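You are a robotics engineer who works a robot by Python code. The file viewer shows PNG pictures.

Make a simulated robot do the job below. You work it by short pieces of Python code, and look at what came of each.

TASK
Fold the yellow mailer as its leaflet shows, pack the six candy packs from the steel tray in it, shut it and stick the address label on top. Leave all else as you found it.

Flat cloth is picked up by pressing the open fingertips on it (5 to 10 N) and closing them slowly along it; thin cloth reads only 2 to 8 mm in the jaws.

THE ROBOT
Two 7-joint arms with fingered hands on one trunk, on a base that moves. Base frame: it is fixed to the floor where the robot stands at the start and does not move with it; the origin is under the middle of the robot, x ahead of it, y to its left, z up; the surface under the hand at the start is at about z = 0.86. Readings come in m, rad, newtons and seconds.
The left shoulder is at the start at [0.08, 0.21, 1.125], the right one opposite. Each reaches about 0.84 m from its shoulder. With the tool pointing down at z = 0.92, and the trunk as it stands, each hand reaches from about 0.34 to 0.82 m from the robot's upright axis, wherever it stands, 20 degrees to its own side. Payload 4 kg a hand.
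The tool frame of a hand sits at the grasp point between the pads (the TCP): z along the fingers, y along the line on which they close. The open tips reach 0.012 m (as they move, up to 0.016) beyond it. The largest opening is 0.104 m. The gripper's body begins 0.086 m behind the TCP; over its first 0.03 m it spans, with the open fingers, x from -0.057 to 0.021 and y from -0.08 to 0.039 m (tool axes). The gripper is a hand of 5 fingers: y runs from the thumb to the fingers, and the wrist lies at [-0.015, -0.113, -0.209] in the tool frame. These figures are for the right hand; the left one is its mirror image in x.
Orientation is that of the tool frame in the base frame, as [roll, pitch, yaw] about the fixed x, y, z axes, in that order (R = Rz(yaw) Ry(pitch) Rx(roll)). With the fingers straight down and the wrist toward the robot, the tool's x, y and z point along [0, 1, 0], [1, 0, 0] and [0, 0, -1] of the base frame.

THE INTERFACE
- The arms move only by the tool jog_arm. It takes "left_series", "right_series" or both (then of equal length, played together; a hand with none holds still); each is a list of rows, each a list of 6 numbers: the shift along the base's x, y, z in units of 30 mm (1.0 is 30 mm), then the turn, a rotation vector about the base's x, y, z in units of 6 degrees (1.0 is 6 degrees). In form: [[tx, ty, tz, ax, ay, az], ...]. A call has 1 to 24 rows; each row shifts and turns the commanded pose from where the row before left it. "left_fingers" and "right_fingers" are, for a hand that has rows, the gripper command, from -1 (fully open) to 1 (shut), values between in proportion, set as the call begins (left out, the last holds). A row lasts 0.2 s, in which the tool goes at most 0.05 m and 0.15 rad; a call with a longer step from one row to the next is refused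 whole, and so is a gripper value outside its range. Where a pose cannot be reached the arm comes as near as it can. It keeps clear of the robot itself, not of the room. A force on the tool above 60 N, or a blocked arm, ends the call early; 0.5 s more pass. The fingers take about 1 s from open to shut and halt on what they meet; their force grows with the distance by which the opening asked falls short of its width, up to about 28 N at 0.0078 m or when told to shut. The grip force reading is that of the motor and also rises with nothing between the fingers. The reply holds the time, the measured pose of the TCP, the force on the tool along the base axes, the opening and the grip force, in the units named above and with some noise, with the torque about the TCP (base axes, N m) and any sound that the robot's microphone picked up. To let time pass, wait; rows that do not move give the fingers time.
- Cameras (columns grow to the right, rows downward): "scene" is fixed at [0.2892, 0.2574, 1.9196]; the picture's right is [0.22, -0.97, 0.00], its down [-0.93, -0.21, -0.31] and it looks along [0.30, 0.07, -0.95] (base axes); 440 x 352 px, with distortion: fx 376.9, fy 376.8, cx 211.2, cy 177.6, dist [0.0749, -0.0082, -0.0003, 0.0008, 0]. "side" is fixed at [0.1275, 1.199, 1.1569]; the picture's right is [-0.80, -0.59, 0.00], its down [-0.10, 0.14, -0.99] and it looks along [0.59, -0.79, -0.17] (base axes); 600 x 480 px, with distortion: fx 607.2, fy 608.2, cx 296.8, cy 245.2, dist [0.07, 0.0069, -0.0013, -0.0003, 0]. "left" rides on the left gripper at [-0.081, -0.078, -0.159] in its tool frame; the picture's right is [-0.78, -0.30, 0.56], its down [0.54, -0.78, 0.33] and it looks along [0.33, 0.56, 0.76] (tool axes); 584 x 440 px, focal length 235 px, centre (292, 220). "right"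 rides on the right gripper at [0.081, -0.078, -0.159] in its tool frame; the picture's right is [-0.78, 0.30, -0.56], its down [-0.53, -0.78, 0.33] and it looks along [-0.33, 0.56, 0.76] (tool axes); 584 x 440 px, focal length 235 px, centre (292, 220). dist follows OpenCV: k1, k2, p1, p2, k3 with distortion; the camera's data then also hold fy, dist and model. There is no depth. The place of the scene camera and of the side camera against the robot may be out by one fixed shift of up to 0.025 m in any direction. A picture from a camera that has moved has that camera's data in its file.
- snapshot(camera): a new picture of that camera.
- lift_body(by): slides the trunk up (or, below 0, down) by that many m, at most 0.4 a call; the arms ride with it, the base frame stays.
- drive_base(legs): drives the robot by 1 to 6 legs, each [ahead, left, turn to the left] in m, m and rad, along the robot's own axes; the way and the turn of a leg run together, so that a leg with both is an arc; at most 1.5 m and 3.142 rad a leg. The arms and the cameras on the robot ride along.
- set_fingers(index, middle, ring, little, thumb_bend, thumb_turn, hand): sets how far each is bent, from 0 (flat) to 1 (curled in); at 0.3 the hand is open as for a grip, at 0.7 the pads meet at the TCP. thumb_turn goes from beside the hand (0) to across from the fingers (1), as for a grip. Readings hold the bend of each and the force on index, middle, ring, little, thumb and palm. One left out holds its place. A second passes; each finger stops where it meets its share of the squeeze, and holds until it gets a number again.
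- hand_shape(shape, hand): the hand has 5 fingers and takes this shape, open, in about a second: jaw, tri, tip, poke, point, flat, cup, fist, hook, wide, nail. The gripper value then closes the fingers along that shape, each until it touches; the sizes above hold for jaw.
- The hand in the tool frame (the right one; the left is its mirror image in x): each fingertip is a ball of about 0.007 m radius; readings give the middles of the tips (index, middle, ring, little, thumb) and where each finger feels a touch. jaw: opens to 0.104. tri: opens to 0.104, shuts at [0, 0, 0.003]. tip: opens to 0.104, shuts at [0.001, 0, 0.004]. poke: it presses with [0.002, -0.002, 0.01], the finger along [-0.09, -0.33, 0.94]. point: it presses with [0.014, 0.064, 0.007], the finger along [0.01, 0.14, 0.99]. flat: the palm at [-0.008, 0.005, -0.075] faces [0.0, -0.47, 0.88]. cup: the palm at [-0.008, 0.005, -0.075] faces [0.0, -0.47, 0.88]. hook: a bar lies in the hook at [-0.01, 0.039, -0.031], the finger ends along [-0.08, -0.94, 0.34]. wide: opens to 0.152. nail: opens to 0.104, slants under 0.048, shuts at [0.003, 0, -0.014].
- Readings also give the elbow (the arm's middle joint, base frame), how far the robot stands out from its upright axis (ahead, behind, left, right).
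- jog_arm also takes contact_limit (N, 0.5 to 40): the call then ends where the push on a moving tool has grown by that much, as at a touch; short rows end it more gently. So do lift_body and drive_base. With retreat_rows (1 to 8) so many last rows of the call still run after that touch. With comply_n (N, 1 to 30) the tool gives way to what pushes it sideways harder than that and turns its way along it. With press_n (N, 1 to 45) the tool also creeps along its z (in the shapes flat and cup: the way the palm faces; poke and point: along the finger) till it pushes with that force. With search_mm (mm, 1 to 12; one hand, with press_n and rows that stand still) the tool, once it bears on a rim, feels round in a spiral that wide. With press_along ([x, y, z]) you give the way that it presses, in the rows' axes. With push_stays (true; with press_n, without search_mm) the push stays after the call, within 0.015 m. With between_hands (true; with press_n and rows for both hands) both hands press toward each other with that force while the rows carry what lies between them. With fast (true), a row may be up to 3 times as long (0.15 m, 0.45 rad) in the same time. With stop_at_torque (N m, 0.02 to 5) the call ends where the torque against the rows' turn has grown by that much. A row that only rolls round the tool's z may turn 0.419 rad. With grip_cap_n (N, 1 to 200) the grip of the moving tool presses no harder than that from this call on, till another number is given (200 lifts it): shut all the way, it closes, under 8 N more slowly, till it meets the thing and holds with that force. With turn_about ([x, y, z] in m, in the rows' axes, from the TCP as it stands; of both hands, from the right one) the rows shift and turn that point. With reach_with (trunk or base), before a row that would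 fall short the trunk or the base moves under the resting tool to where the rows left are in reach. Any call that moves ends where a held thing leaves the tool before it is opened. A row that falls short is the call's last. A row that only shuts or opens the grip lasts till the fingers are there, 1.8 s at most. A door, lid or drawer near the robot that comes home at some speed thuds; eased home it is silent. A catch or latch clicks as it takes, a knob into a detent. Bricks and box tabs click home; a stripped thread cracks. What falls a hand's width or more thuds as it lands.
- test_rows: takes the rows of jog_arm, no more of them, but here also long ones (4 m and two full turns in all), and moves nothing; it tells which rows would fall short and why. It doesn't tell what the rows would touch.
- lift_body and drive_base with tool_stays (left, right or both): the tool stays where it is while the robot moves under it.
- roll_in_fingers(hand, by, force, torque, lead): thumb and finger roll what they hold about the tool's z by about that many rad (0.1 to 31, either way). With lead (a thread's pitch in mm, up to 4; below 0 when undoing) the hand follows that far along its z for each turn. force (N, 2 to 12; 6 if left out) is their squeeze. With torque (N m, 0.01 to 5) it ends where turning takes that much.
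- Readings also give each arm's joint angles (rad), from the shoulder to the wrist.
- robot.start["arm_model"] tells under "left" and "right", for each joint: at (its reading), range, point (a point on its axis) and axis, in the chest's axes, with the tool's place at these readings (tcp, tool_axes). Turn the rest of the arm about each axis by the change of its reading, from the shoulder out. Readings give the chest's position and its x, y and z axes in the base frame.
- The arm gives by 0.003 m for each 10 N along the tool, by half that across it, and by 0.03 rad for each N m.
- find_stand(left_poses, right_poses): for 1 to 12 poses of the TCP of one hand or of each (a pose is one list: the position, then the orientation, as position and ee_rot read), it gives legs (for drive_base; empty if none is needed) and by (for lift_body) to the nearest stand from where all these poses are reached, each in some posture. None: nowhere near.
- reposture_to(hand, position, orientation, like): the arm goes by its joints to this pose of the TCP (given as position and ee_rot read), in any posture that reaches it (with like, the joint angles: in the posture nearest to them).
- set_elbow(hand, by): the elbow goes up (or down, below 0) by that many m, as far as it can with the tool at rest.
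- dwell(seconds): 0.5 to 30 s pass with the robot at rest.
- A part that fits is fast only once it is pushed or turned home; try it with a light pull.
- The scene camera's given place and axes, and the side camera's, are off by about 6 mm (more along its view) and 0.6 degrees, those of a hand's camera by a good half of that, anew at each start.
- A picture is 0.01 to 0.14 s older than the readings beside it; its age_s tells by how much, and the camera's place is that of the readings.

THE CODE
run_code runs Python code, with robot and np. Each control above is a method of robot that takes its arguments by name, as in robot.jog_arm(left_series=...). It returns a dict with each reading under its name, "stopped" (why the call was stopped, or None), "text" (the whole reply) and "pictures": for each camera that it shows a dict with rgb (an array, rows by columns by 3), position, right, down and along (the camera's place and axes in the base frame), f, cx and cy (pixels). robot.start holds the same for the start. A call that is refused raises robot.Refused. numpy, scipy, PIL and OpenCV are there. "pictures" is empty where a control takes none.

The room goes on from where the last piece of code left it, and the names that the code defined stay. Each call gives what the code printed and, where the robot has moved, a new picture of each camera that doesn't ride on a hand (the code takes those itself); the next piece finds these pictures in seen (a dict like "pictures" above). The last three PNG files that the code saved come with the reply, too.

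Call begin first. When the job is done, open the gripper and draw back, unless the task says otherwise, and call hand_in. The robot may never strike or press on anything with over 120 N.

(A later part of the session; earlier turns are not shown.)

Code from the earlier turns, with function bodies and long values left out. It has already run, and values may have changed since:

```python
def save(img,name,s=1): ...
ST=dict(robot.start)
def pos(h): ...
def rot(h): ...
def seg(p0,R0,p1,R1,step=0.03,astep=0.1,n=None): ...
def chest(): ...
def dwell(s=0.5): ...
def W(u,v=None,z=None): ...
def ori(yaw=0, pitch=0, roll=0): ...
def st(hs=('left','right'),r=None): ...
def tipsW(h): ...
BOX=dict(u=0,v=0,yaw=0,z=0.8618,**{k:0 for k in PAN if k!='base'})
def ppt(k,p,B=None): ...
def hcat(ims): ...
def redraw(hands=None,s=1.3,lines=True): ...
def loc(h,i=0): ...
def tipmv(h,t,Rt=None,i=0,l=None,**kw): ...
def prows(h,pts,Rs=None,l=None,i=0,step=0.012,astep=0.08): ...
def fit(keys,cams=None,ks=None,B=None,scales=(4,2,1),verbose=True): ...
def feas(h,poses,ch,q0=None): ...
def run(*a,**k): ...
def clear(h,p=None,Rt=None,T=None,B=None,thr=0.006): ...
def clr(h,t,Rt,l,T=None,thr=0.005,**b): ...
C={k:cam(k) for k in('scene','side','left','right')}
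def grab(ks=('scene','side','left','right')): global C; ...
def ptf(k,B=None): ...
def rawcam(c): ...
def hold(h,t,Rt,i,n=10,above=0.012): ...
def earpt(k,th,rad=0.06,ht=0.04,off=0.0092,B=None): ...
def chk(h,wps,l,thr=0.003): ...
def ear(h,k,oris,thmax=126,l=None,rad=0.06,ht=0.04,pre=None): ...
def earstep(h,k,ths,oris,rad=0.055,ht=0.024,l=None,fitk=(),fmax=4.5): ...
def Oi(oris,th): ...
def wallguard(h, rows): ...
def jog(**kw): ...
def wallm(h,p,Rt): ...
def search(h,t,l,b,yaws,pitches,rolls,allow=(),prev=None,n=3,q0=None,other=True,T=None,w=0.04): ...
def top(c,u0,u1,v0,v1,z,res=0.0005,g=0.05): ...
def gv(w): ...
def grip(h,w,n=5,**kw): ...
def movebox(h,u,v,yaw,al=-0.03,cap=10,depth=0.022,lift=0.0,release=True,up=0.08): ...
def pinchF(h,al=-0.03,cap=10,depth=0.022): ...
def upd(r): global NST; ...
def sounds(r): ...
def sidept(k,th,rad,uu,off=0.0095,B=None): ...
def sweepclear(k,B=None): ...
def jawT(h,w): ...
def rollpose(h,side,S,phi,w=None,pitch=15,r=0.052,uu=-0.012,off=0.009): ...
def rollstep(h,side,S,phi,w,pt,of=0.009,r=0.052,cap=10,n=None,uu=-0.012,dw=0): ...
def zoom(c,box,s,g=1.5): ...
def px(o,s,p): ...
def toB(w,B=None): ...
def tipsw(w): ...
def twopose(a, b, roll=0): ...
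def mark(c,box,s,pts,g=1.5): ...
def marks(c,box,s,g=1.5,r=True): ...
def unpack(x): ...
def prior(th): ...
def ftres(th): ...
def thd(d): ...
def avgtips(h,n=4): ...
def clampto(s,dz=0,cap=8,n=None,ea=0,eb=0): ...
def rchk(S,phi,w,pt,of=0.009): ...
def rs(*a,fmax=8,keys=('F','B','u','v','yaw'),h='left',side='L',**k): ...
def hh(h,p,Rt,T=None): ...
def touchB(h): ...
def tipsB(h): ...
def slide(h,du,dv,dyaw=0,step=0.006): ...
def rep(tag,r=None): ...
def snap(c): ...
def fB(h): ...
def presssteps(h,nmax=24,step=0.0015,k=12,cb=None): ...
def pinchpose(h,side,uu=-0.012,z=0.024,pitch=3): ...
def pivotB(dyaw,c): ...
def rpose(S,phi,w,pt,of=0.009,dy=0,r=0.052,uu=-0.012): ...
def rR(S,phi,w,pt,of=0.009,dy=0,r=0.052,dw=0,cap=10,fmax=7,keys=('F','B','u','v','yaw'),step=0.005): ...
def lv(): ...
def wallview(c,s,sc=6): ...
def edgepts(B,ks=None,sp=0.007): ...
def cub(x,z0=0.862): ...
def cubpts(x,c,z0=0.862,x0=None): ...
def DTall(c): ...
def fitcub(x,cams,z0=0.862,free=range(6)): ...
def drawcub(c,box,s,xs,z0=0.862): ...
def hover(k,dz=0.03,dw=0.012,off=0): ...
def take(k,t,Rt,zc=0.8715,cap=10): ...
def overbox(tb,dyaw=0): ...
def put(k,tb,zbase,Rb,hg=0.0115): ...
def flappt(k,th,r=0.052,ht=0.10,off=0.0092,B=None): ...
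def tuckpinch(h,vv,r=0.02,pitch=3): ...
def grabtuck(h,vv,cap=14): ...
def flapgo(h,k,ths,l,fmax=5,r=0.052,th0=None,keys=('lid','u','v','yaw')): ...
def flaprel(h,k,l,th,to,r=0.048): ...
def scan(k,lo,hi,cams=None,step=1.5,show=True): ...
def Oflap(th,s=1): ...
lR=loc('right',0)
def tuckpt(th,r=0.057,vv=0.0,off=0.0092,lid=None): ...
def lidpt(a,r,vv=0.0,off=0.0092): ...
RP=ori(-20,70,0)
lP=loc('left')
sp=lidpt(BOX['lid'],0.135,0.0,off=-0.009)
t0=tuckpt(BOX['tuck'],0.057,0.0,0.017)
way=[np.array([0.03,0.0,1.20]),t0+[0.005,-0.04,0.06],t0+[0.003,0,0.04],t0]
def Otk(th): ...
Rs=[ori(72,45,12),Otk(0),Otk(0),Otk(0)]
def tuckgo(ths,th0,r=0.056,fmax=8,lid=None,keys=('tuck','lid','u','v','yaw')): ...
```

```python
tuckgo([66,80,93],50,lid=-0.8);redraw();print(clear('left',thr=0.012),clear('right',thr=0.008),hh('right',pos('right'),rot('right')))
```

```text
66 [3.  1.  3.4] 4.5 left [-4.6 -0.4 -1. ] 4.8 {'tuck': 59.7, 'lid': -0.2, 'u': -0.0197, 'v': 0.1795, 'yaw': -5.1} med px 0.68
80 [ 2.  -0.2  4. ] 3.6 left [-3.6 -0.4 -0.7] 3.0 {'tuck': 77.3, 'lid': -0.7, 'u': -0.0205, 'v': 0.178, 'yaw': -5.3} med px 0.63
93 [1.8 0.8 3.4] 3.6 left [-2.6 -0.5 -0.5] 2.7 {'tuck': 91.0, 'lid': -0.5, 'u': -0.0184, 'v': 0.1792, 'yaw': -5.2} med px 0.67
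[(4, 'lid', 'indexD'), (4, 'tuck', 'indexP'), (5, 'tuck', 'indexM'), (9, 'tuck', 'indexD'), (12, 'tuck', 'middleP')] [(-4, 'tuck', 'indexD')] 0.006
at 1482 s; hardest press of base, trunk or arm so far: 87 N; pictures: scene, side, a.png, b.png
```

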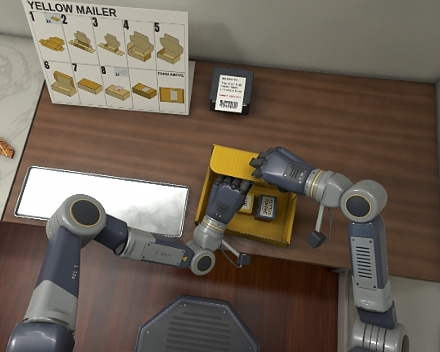

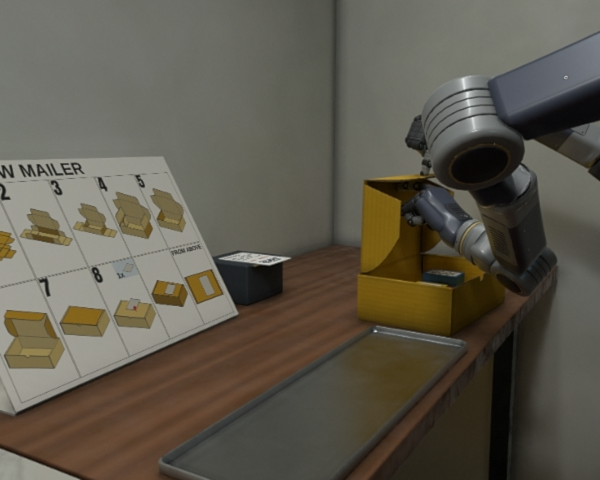

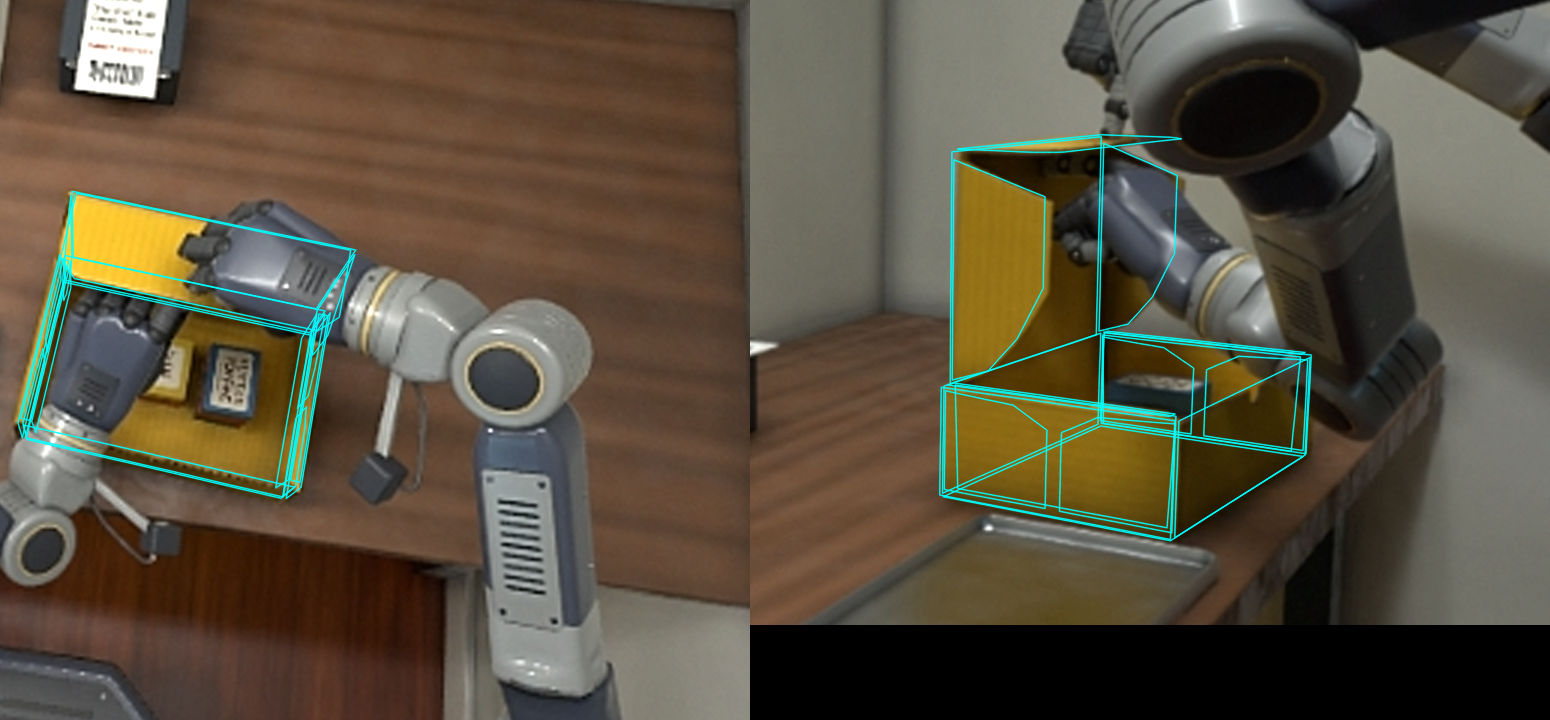

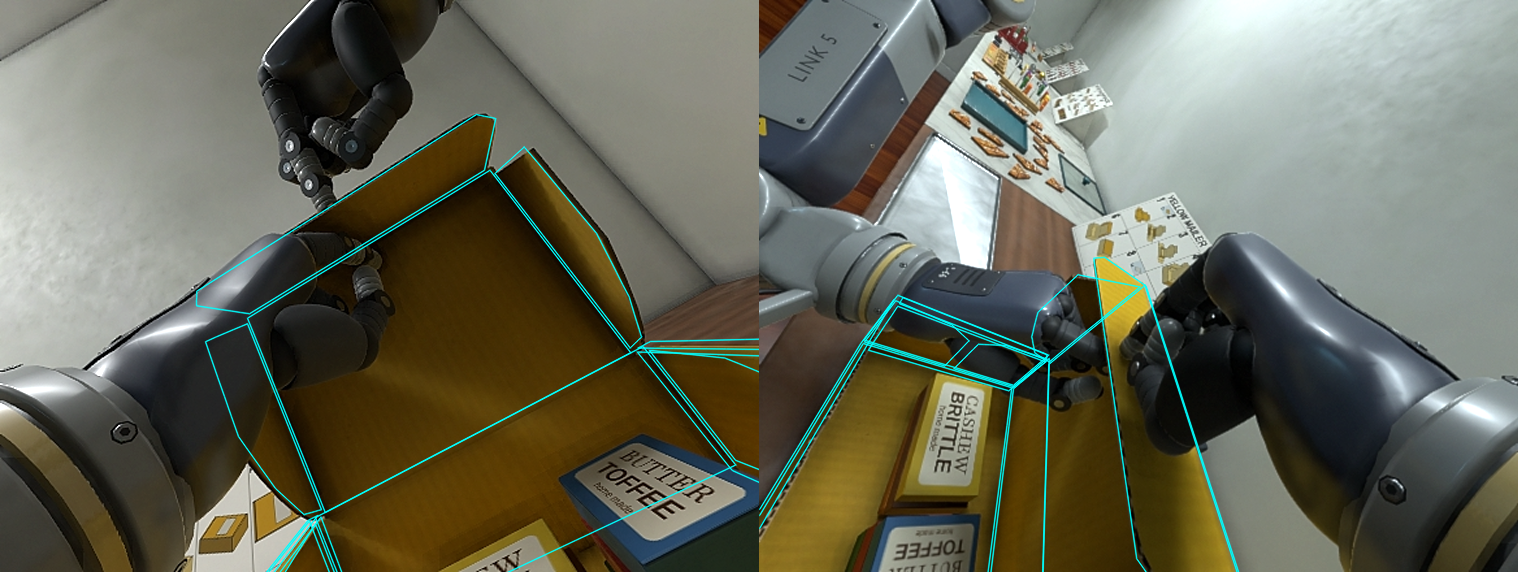

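```python
cur=tipsW('left')[0]
for dz in (0.015,0.022,0.03):
  for pit in (62,66,70,74):
    print(dz,pit,clr('left',cur+[0,0,-dz],ori(-20,pit,0),lP,thr=0.02,tuck=108))
```

```text
0.015 62 [(-6, 'tuck', 'indexP'), (-4, 'tuck', 'indexM'), (0, 'tuck', 'middleP'), (2, 'tuck', 'littleP'), (3, 'tuck', 'ringP'), (4, 'tuck', 'littleM'), (5, 'lid', 'indexD'), (7, 'tuck', 'middleM'), (10, 'tuck', 'indexD'), (10, 'tuck', 'ringM'), (19, 'dL', 'littleP')]
0.015 66 [(-2, 'tuck', 'indexP'), (-1, 'tuck', 'indexM'), (5, 'lid', 'indexD'), (5, 'tuck', 'middleP'), (7, 'tuck', 'littleP'), (8, 'tuck', 'littleM'), (8, 'tuck', 'ringP'), (10, 'tuck', 'middleM'), (12, 'tuck', 'indexD'), (14, 'tuck', 'ringM'), (19, 'dL', 'littleP')]
0.015 70 [(1, 'tuck', 'indexP'), (2, 'tuck', 'indexM'), (5, 'lid', 'indexD'), (9, 'tuck', 'middleP'), (11, 'tuck', 'littleP'), (13, 'tuck', 'littleM'), (13, 'tuck', 'middleM'), (13, 'tuck', 'ringP'), (14, 'tuck', 'indexD'), (17, 'tuck', 'ringM'), (19, 'dL', 'littleP')]
0.015 74 [(4, 'tuck', 'indexP'), (5, 'lid', 'indexD'), (6, 'tuck', 'indexM'), (11, 'F', 'wrist'), (13, 'tuck', 'middleP'), (15, 'tuck', 'indexD'), (16, 'tuck', 'littleP'), (17, 'tuck', 'littleM'), (17, 'tuck', 'middleM'), (17, 'tuck', 'ringP'), (19, 'dL', 'littleP')]
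0.022 62 [(1, 'tuck', 'indexP'), (3, 'tuck', 'indexM'), (5, 'lid', 'indexD'), (7, 'tuck', 'middleP'), (9, 'tuck', 'littleP'), (10, 'tuck', 'ringP'), (11, 'tuck', 'littleM'), (14, 'tuck', 'middleM'), (17, 'tuck', 'indexD'), (17, 'tuck', 'ringM'), (19, 'dL', 'littleP')]
0.022 66 [(4, 'tuck', 'indexP'), (5, 'lid', 'indexD'), (6, 'tuck', 'indexM'), (12, 'tuck', 'middleP'), (14, 'tuck', 'littleP'), (15, 'tuck', 'littleM'), (15, 'tuck', 'ringP'), (17, 'tuck', 'middleM'), (19, 'dL', 'littleP'), (19, 'tuck', 'indexD')]
0.022 70 [(5, 'lid', 'indexD'), (8, 'tuck', 'indexP'), (9, 'tuck', 'indexM'), (16, 'tuck', 'middleP'), (18, 'tuck', 'littleP'), (19, 'F', 'wrist'), (19, 'dL', 'littleP'), (20, 'tuck', 'littleM'), (20, 'tuck', 'middleM'), (20, 'tuck', 'ringP')]
0.022 74 [(5, 'F', 'wrist'), (5, 'lid', 'indexD'), (11, 'tuck', 'indexP'), (13, 'tuck', 'indexM'), (19, 'dL', 'littleP')]
0.03 62 [(5, 'lid', 'indexD'), (9, 'tuck', 'indexP'), (10, 'tuck', 'indexM'), (15, 'tuck', 'middleP'), (17, 'tuck', 'littleP'), (18, 'tuck', 'ringP'), (19, 'dL', 'littleP'), (19, 'tuck', 'littleM')]
0.03 66 [(5, 'lid', 'indexD'), (12, 'tuck', 'indexP'), (13, 'tuck', 'indexM'), (19, 'dL', 'littleP'), (20, 'tuck', 'middleP')]
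0.03 70 [(5, 'lid', 'indexD'), (12, 'F', 'wrist'), (15, 'tuck', 'indexP'), (17, 'tuck', 'indexM'), (19, 'dL', 'littleP')]
0.03 74 [(-2, 'F', 'wrist'), (5, 'lid', 'indexD'), (17, 'IL', 'wrist'), (17, 'TL', 'wrist'), (19, 'dL', 'littleP'), (19, 'tuck', 'indexP')]
at 1482 s; hardest press of base, trunk or arm so far: 87 N; pictures: none, as the robot has not moved
```

```python
cur=tipsW('left')[0]
way=[cur+[-0.004,0,-0.003],cur+[-0.03,0.005,-0.008],cur+[-0.085,0.02,-0.008],cur+[-0.10,0.10,0.03]]
Rs=[RP,RP,ori(-25,68,0),ori(-35,55,0)]
print(feas('left',[(t,Rt,lP) for t,Rt in zip(way,Rs)],chest()))
print([(clr('left',t,Rt,lP,thr=0.012),hh('left',W(t)-Rt@lP,Rt)) for t,Rt in zip(way,Rs)])
run('left',prows('left',way[:1],Rs[:1],lP,step=0.0015));dwell(0.5);print(fB('left'),fB('right'),tipsB('right')[0])
run('left',prows('left',way[1:3],Rs[1:3],lP,step=0.012));dwell(0.5);print(fB('left'),fB('right'),tipsB('right')[0])
grab();fit(['tuck','lid','u','v','yaw']);redraw()
```

```text
[(np.float64(0.1), [0.1, 1.1, -2.2, 1.3, -0.9, -1.5, 2.3], [-0.17, 0.53, 1.16]), (np.float64(0.0), [0.1, 1.1, -2.2, 1.4, -0.9, -1.6, 2.3], [-0.17, 0.53, 1.15]), (np.float64(0.0), [0.2, 1.1, -2.4, 1.6, -1.0, -1.6, 2.3], [-0.17, 0.55, 1.15]), (np.float64(0.0), [0.6, 1.5, -2.5, 2.1, -1.0, -1.3, 2.4], [-0.2, 0.67, 1.28])]
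[([(8, 'tuck', 'indexP'), (9, 'lid', 'indexD'), (10, 'tuck', 'indexM')], 0.011), ([], 0.019), ([], 0.041), ([], 0.09)]
[0.3 0.1 0. ] [-0.7  1.   3.2] [0.0213, 0.0001, 0.2344]
[-0.2 -0.2 -0.1] [-0.5 -0.3  2.4] [0.0229, 0.0024, 0.2336]
{'tuck': 92.3, 'lid': -0.7, 'u': -0.0208, 'v': 0.18, 'yaw': -5.2} med px 0.64
at 1487 s; hardest press of base, trunk or arm so far: 87 N; pictures: scene, side, a.png, b.png
```

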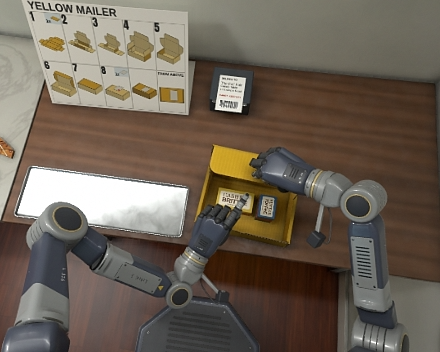

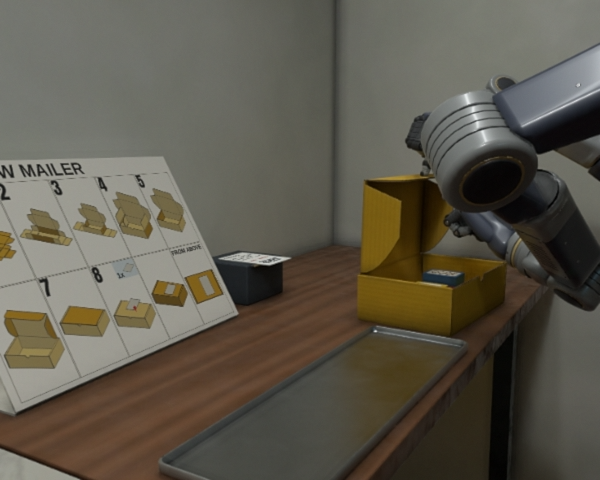

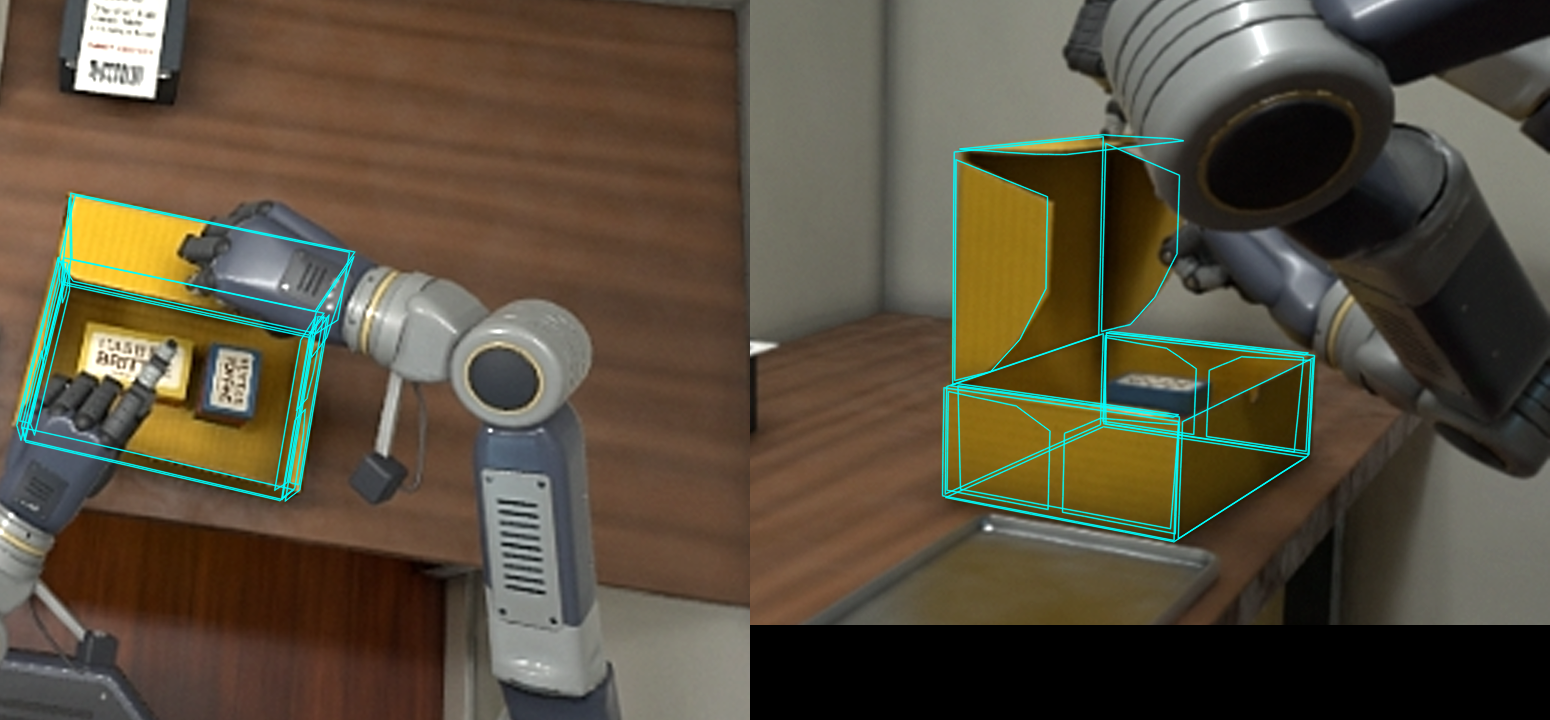

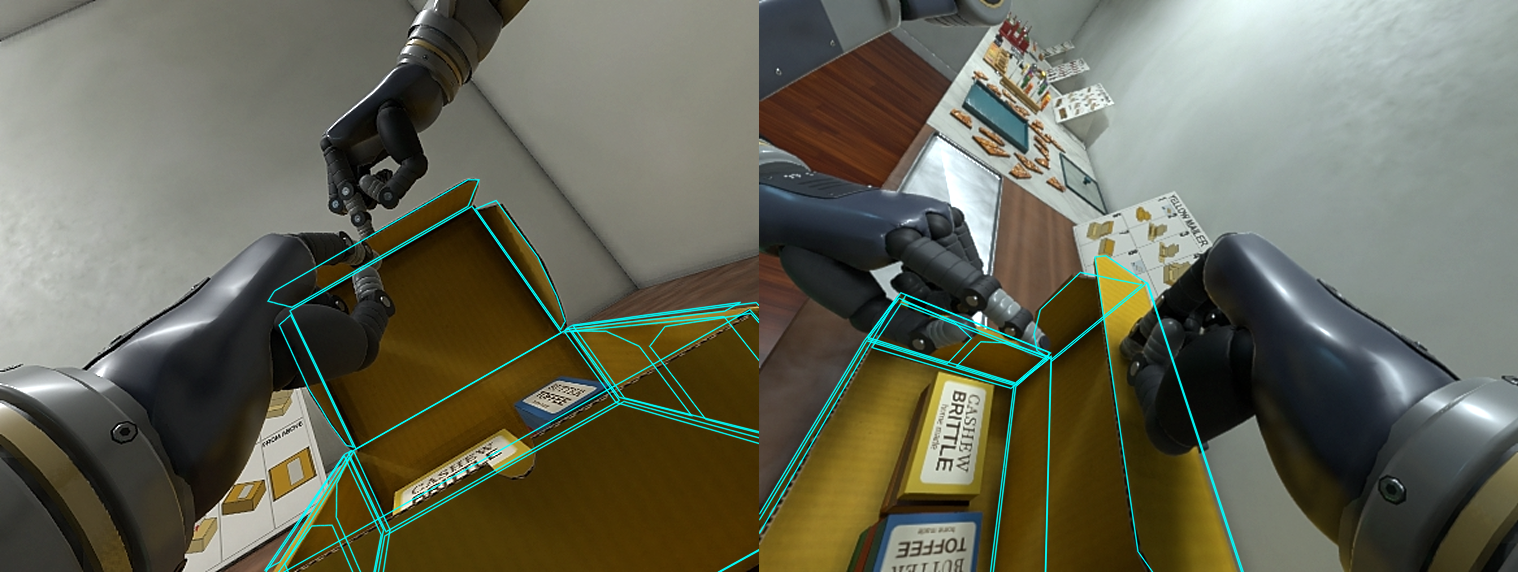

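```python
def tipB(a,th): 
    b=dict(BOX,lid=a,tuck=th);return np.round(toB(ppt('tuck',[0.374,0,0],b))[[0,2]]*1000,1)
for a,th in [(30,92),(45,95),(55,100),(58,106),(62,106),(64,106),(68,106),(72,105),(80,98),(90,90)]: print(a,th,tipB(a,th))
print('F top',toB(ppt('F',[-0.151,0,0])),'B top',toB(ppt('B',[0.152,0,0])))
prev=np.array([70,30,-6])
for a,th,r in [(20,92,0.054),(40,94,0.051),(55,103,0.048),(63,106,0.046),(70,106,0.046)]:
    t=tuckpt(th,r,lid=a);print(a,th,np.round(t,3))
    res=search('right',t,lR,dict(tuck=th,lid=a),[10,25,40,55,70],[20,30,45,60],[-45,-30,-15,0],allow=[('tuck',['indexD'])],other=False,prev=prev,w=0.02,n=4)
    for o in res: print('   ',o)
    prev=np.array(res[0][0])
```

```text
30 92 [-56.9 172.1]
45 95 [-74.8 131.1]
55 100 [-77.  100.6]
58 106 [-71.4  89.9]
62 106 [-72.1  79.4]
64 106 [-72.2  74.1]
68 106 [-71.8  63.6]
72 105 [-71.8  53.2]
80 98 [-75.8  32.4]
90 90 [-75.7   5.7]
F top [-8.07000000e-02 -1.92604187e-18  7.37000000e-02] B top [8.07000000e-02 1.92604187e-18 7.47000000e-02]
20 92 [-0.048  0.183  1.07 ]
    ((70, 30, 0), [(0, 'tuck', 'indexD')], 99, [1.0, 0.7, -1.0, 1.7, 1.6, -1.3, -0.8])
    ((70, 30, -15), [(0, 'tuck', 'indexD')], 99, [1.0, 0.6, -1.0, 1.9, 1.4, -1.2, -1.0])
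    ((70, 20, 0), [(0, 'tuck', 'indexD')], 99, [0.9, 0.8, -1.0, 1.7, 1.5, -1.3, -0.7])
    ((70, 20, -15), [(0, 'tuck', 'indexD')], 99, [1.0, 0.8, -1.1, 1.9, 1.3, -1.2, -0.8])
40 94 [-0.084  0.186  1.026]
    ((70, 30, -15), [(0, 'tuck', 'indexD')], 99, [1.2, 0.4, -1.2, 1.9, 1.3, -1.3, -1.2])
    ((55, 30, -15), [(0, 'tuck', 'indexD')], 99, [1.5, 0.1, -1.3, 2.1, 1.0, -1.3, -1.1])
    ((55, 45, 0), [(0, 'tuck', 'indexD')], 99, [1.4, -0.0, -1.1, 1.9, 1.3, -1.4, -1.2])
    ((70, 30, -30), [(0, 'tuck', 'indexD')], 99, [1.4, 0.2, -1.3, 2.0, 1.2, -1.3, -1.5])
55 103 [-0.095  0.187  0.984]
    ((70, 30, -45), [(0, 'tuck', 'indexD')], 99, [1.4, -0.4, -1.0, 2.0, 1.0, -1.6, -2.2])
    ((70, 45, -30), [(0, 'tuck', 'indexD')], 99, [1.5, -0.1, -1.1, 1.8, 1.4, -1.6, -1.9])
    ((55, 45, -30), [(0, 'tuck', 'indexD')], 99, [1.4, -0.4, -0.8, 2.0, 1.1, -1.6, -2.0])
    ((55, 60, -15), [(0, 'tuck', 'indexD')], 99, [1.5, -0.3, -0.9, 1.7, 1.5, -1.6, -1.9])
63 106 [-0.097  0.187  0.963]
    ((70, 30, -45), [(0, 'tuck', 'indexD')], 99, [1.4, -0.4, -0.9, 2.0, 1.0, -1.6, -2.3])
    ((70, 45, -45), [(0, 'tuck', 'indexD')], 99, [1.5, -0.2, -1.0, 1.8, 1.3, -1.7, -2.3])
    ((55, 45, -45), [(0, 'tuck', 'indexD')], 99, [1.4, -0.5, -0.7, 1.9, 1.1, -1.6, -2.4])
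    ((55, 60, -45), [(0, 'tuck', 'indexD')], 99, [1.5, -0.3, -0.8, 1.7, 1.4, -1.7, -2.5])
70 106 [-0.099  0.187  0.944]
    ((70, 30, -45), [(-1, 'tuck', 'indexD'), (1, 'F', 'indexD')], 99, [1.4, -0.4, -0.8, 1.9, 1.0, -1.6, -2.3])
    ((55, 30, -45), [(-1, 'tuck', 'indexD'), (1, 'F', 'indexD')], 99, [1.2, -0.6, -0.7, 2.0, 0.9, -1.3, -2.4])
    ((70, 45, -45), [(0, 'tuck', 'indexD'), (1, 'F', 'indexD')], 99, [1.5, -0.3, -0.9, 1.7, 1.3, -1.7, -2.4])
    ((55, 20, -45), [(-1, 'tuck', 'indexD'), (1, 'F', 'indexD')], 99, [1.0, -0.7, -0.7, 2.1, 0.7, -1.0, -2.2])
at 1487 s; hardest press of base, trunk or arm so far: 87 N; pictures: none, as the robot has not moved
```

```python
run('left',prows('left',[way[3],np.array([-0.08,0.38,1.12])],[ori(-35,55,0),ori(-45,30,0)],lP,step=0.03,astep=0.12))
def Olid(a): return ori(np.interp(a,[0,60],[70,65]),np.interp(a,[0,60],[30,34]),np.interp(a,[0,20,40,55,70],[-7,-13,-26,-42,-48]))
tR=toB(tipsW('right')[0]);print(tR,toB(tuckpt(92,0.056,lid=-0.7)))
def lidgo(stps,prev,left=None,keys=('tuck','lid','u','v','yaw'),fmax=9):
    for s in stps:
        sub=[np.array(prev)+(np.array(s)-prev)*k for k in (1/3,2/3,1)];prev=np.array(s)
        rr=[];ll=[];pR,RR=pos('right'),rot('right');pL,RL=pos('left'),rot('left')
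        for a,th,r in sub:
            Rt=Olid(a);p=W(tuckpt(th,r,lid=a))-Rt@lR;n=max(1,int(np.ceil(np.linalg.norm(p-pR)/0.005)));rr+=seg(pR,RR,p,Rt,n=n);pR,RR=p,Rt
            if left is not None:
                t,Rl=left(a);p=W(t)-Rl@lP;ll+=seg(pL,RL,p,Rl,n=n);pL,RL=p,Rl
        kw=dict(right_series=rr)
        if ll: kw['left_series']=ll
        t=robot.test_rows(**kw)['text']
        if 'fall short' in t: print(t);return False
        r_=jog(**kw);sounds(r_);dwell(0.5);F=fB('right')
        BOX['lid'],BOX['tuck']=s[0],s[1];grab();print(s,F,'left',fB('left'),end=' ');fit(list(keys),scales=(4,2,1))
        if np.linalg.norm(F)>fmax or r_['stopped']: print('force high',r_['stopped']);return False
    return True
lidgo([(10,92,0.055),(21,92,0.054)],(-0.7,92,0.056));scan('dL',75,115);scan('dR',75,115);redraw()
```

```text
[0.0265384  0.00172134 0.23505472] [ 2.46363231e-02 -1.39365292e-17  2.37315285e-01]
(10, 92, 0.055) [ 0.3 -0.3  2.1] left [ 0.  -0.1 -0. ] {'tuck': 85.4, 'lid': 11.2, 'u': -0.0194, 'v': 0.179, 'yaw': -5.2} med px 0.56
(21, 92, 0.054) [0.2 0.5 1.9] left [-0.4  0.1 -0.1] {'tuck': 86.6, 'lid': 21.4, 'u': -0.0206, 'v': 0.18, 'yaw': -5.2} med px 0.55
dL 94.5 [84.0, 102.0, 99.0, 93.0] [0.73, 0.23, 0.58, 1.39]
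dR 90.0 [75.0, 90.0, 93.0, 114.0] [2.46, 0.5, 1.39, 2.88]
at 1494 s; hardest press of base, trunk or arm so far: 87 N; pictures: scene, side, a.png, b.png
```

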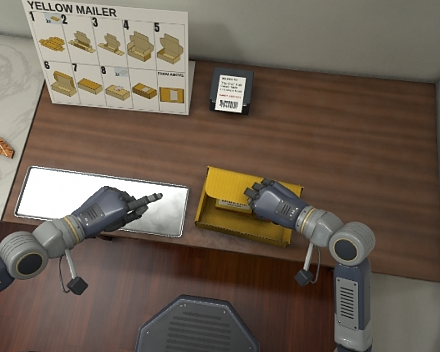

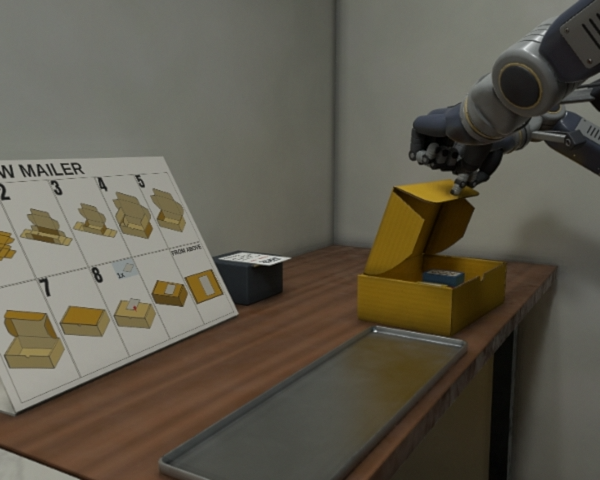

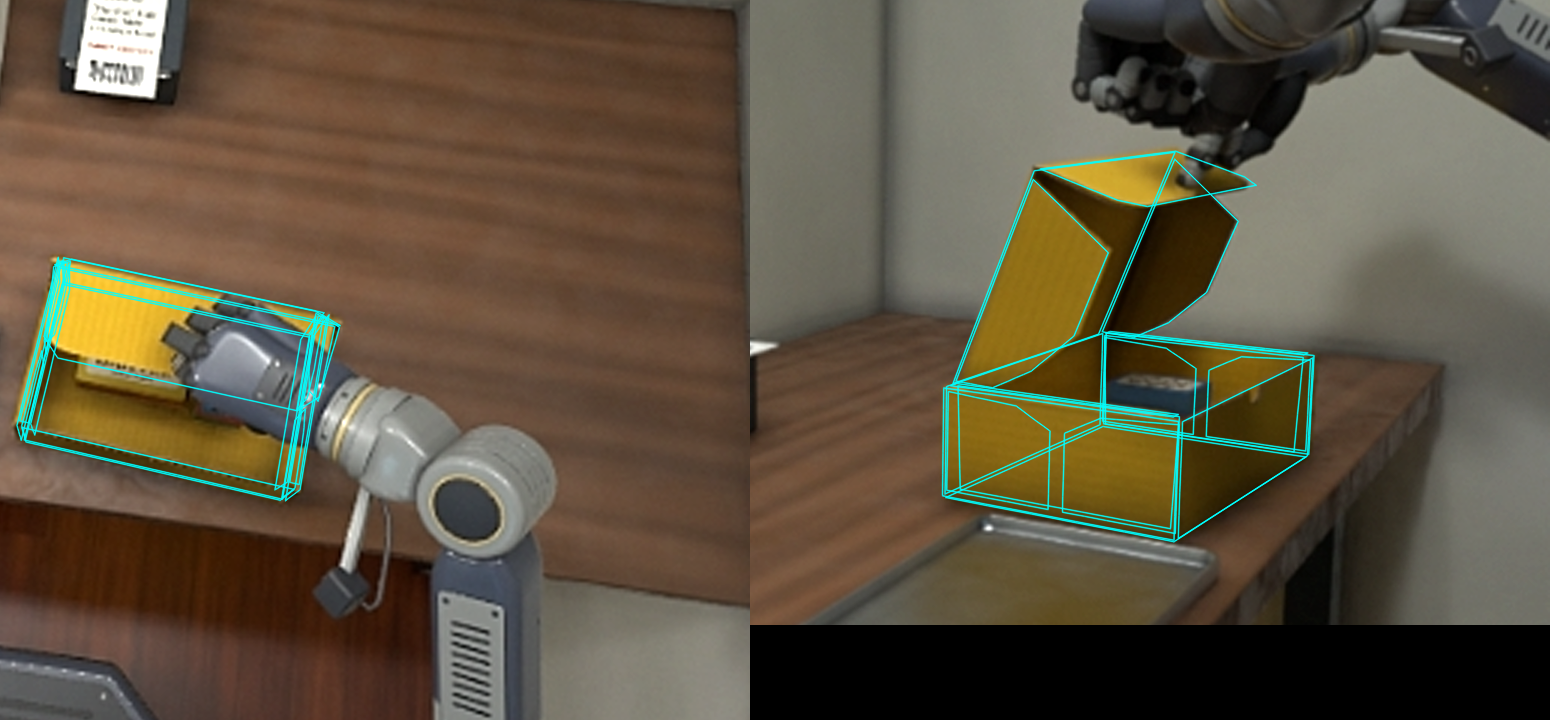

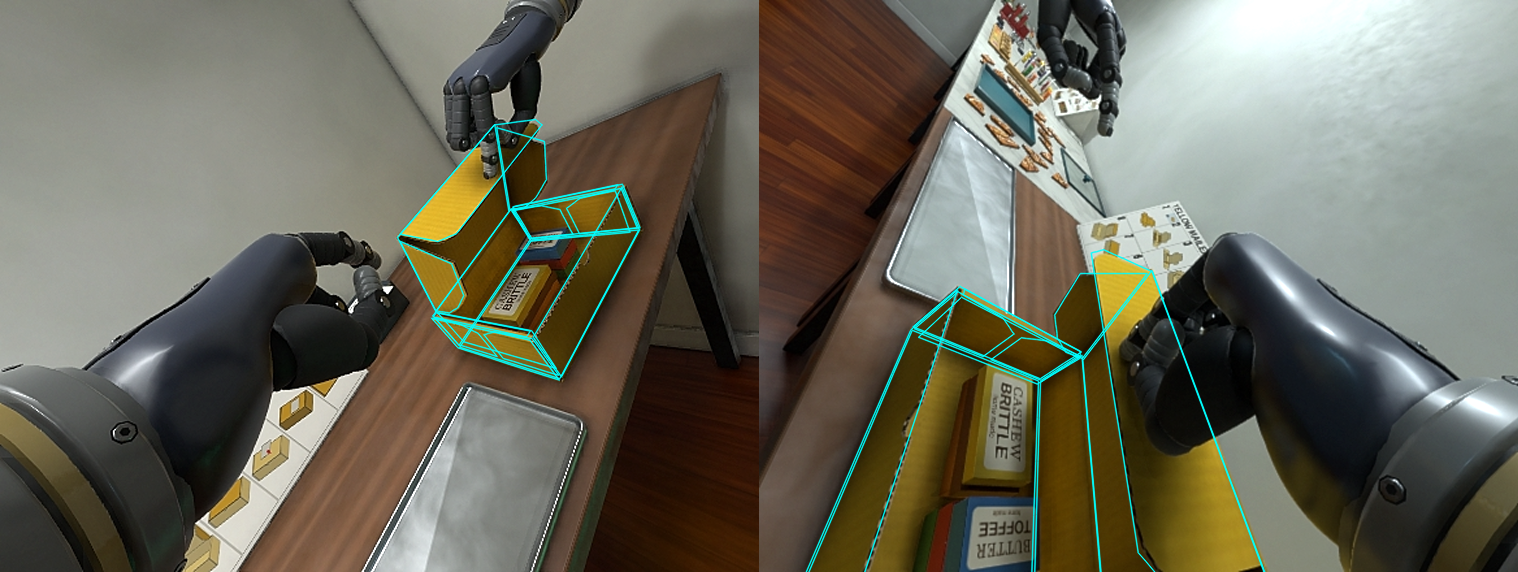

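```python
lidgo([(27,93,0.053),(33,93,0.052),(40,94,0.051)],(21,92,0.054));scan('dL',75,115);scan('dR',75,115);redraw()
for a in (40,63,90):
    t=lidpt(a,0.055,0.0);print(a,np.round(t,3))
    for o in search('left',t,lP,dict(lid=a,tuck=95),[-100,-85,-70,-55,-40],[0,15,30,45],[-30,-15,0,15],allow=[('lid',['indexD'])],other=(a==40),prev=np.array([-70,15,0]),w=0.02,n=4): print('   ',o)
```

```text
(27, 93, 0.053) [-0.3 -1.   1.7] left [-0.5  0.1 -0.5] {'tuck': 83.8, 'lid': 26.9, 'u': -0.0197, 'v': 0.1797, 'yaw': -5.1} med px 0.52
(33, 93, 0.052) [-0.3  0.7  2.4] left [-0.1 -0.1  0.1] {'tuck': 90.1, 'lid': 30.3, 'u': -0.0208, 'v': 0.1799, 'yaw': -5.0} med px 0.55
(40, 94, 0.051) [-0.9 -0.4  2.2] left [ 0.1  0.3 -0.1] {'tuck': 93.1, 'lid': 34.9, 'u': -0.0204, 'v': 0.1801, 'yaw': -5.0} med px 0.57
dL 93.0 [81.0, 102.0, 96.0, 91.5] [0.5, 0.55, 0.5, 1.61]
dR 87.0 [85.5, 87.0, 114.0, 109.5] [0.84, 1.16, 2.0, 2.77]
40 [0.031 0.176 0.986]
    ((-100, 15, 0), [(-1, 'lid', 'indexD'), (10, 'lid', 'thumbD')], 100, [0.1, 1.3, -1.5, 0.6, -0.9, 1.2, 1.6])
    ((-100, 0, 0), [(-1, 'lid', 'indexD')], 97, [0.1, 1.4, -1.6, 0.6, -1.0, 1.2, 1.8])
    ((-85, 0, -15), [(-1, 'lid', 'indexD')], 99, [0.1, 1.4, -1.7, 0.6, -0.8, 1.2, 2.1])
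    ((-70, 0, -30), [(-1, 'lid', 'indexD')], 97, [0.1, 1.4, -1.7, 0.6, -0.7, 1.2, 2.4])
63 [0.014 0.177 0.971]
    ((-85, 15, 0), [(-1, 'lid', 'indexD'), (10, 'lid', 'thumbD')], 99, [0.4, 1.2, -1.6, 1.1, -1.0, 0.8, 2.0])
    ((-70, 0, 0), [(-1, 'lid', 'indexD')], 99, [0.2, 1.7, -2.1, 1.3, -0.9, 0.5, 2.6])
    ((-100, 15, 0), [(-1, 'lid', 'indexD')], 99, [0.2, 1.2, -1.5, 0.7, -0.9, 1.2, 1.6])
    ((-85, 0, 0), [(-1, 'lid', 'indexD')], 99, [0.2, 1.5, -1.8, 1.1, -1.0, 0.8, 2.2])
90 [0.003 0.178 0.947]
    ((-70, 0, 0), [(0, 'lid', 'indexD')], 99, [0.2, 1.7, -2.2, 1.3, -0.9, 0.4, 2.6])
    ((-85, 0, 0), [(0, 'lid', 'indexD')], 99, [0.3, 1.4, -1.8, 1.1, -1.0, 0.8, 2.2])
    ((-70, 0, -15), [(0, 'lid', 'indexD')], 99, [0.3, 1.4, -1.9, 1.1, -0.9, 0.8, 2.5])
    ((-100, 0, 0), [(0, 'lid', 'indexD')], 99, [0.1, 1.4, -1.7, 0.8, -1.0, 1.1, 1.9])
at 1501 s; hardest press of base, trunk or arm so far: 87 N; pictures: scene, side, a.png, b.png
```

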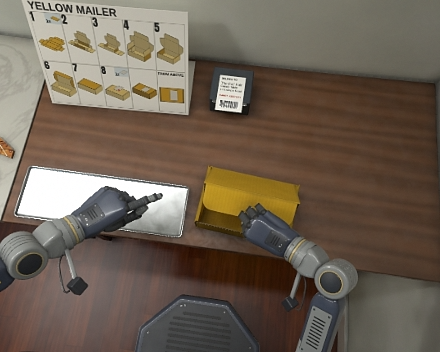

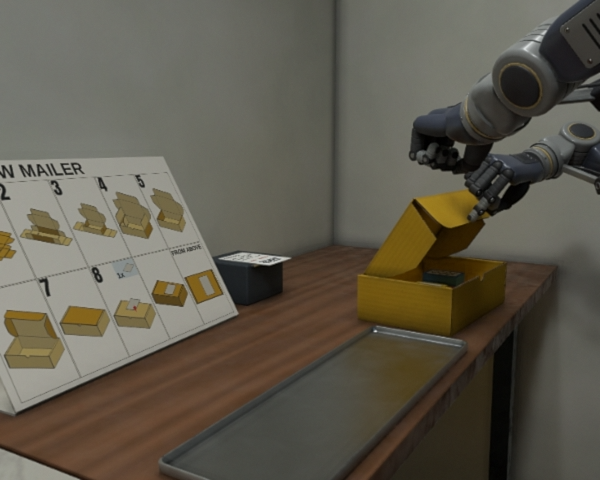

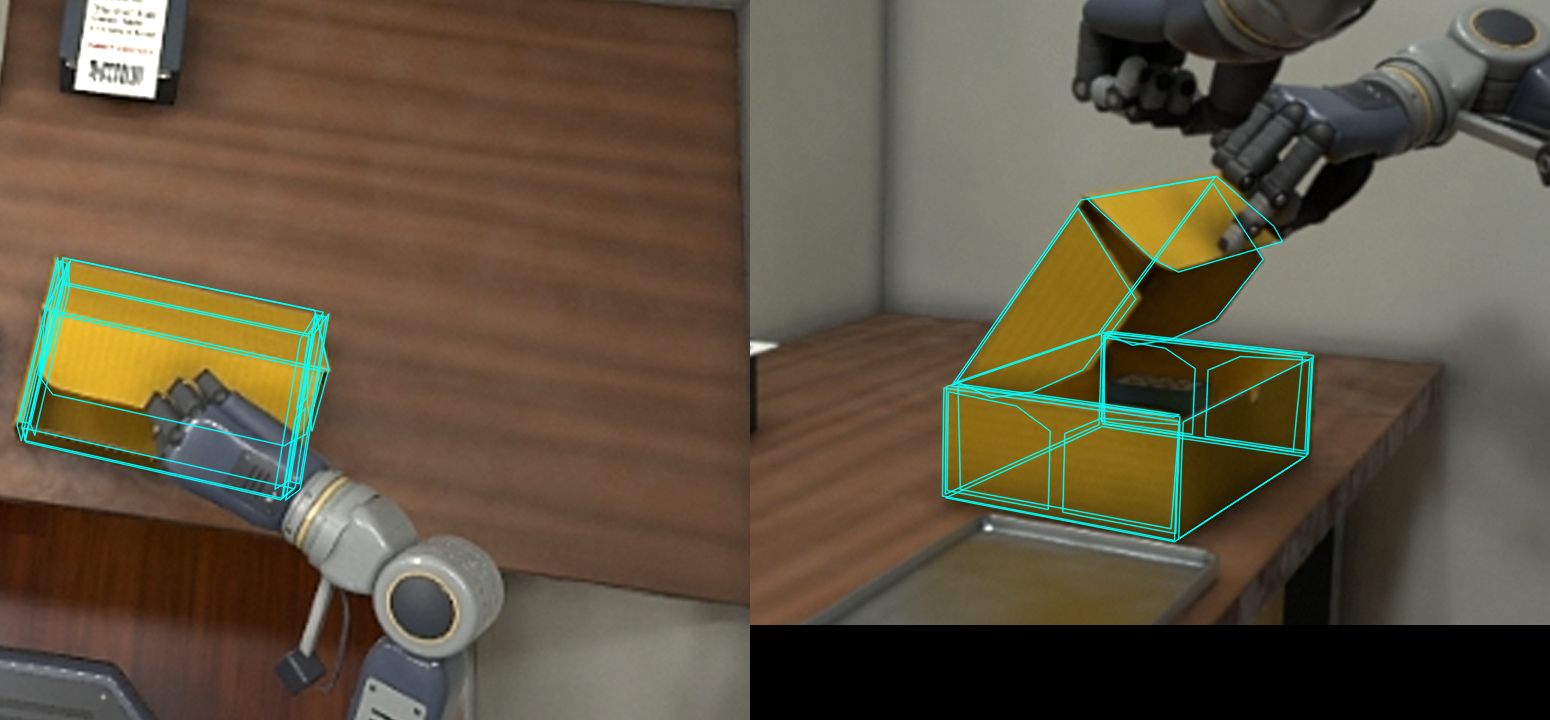

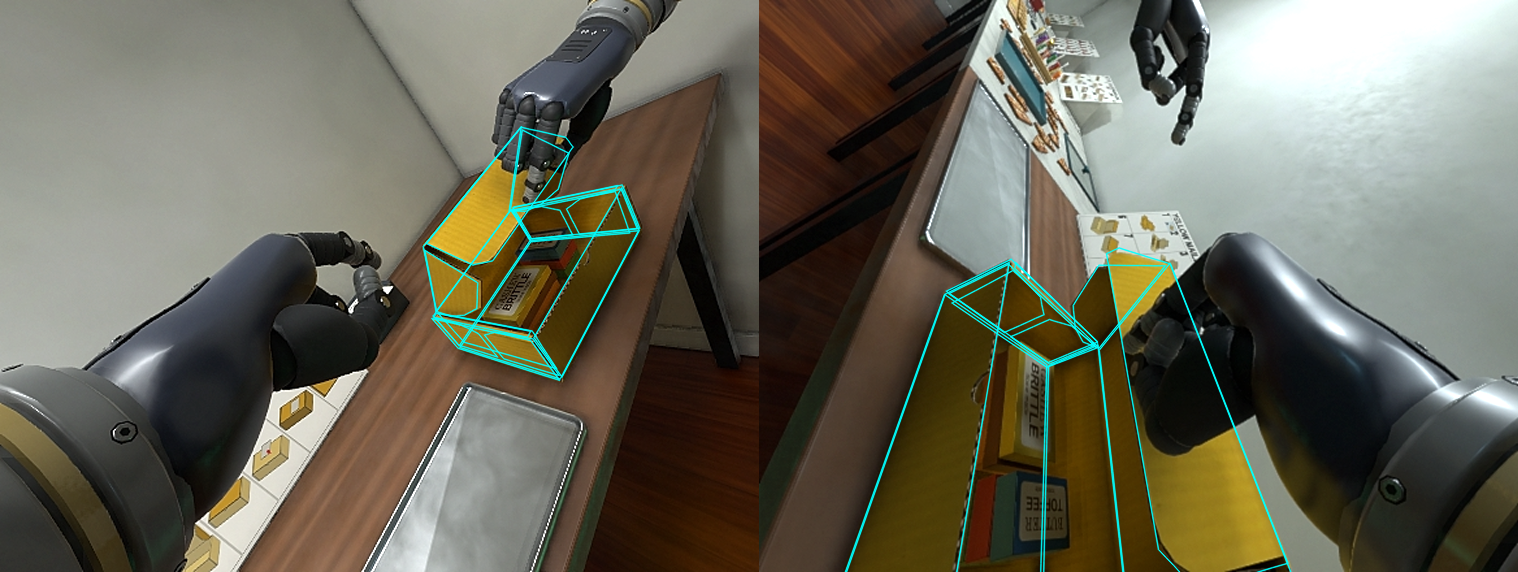

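```python
Rk,tk=ptf('tuck',BOX);print((tipsW('right')[0]-tk)@Rk)
save(hcat([zoom(C['side'],(350,180,520,320),5,2.0),zoom(C['scene'],(185,155,315,255),6,1.3)]),'a.png')
save(hcat([zoom(C['left'],(310,90,500,300),4,1.6),zoom(C['right'],(130,180,440,440),3,2.2)]),'b.png')
```

```text
[ 0.36707519  0.0045234  -0.00342822]
at 1501 s; hardest press of base, trunk or arm so far: 87 N; pictures: a.png, b.png
```

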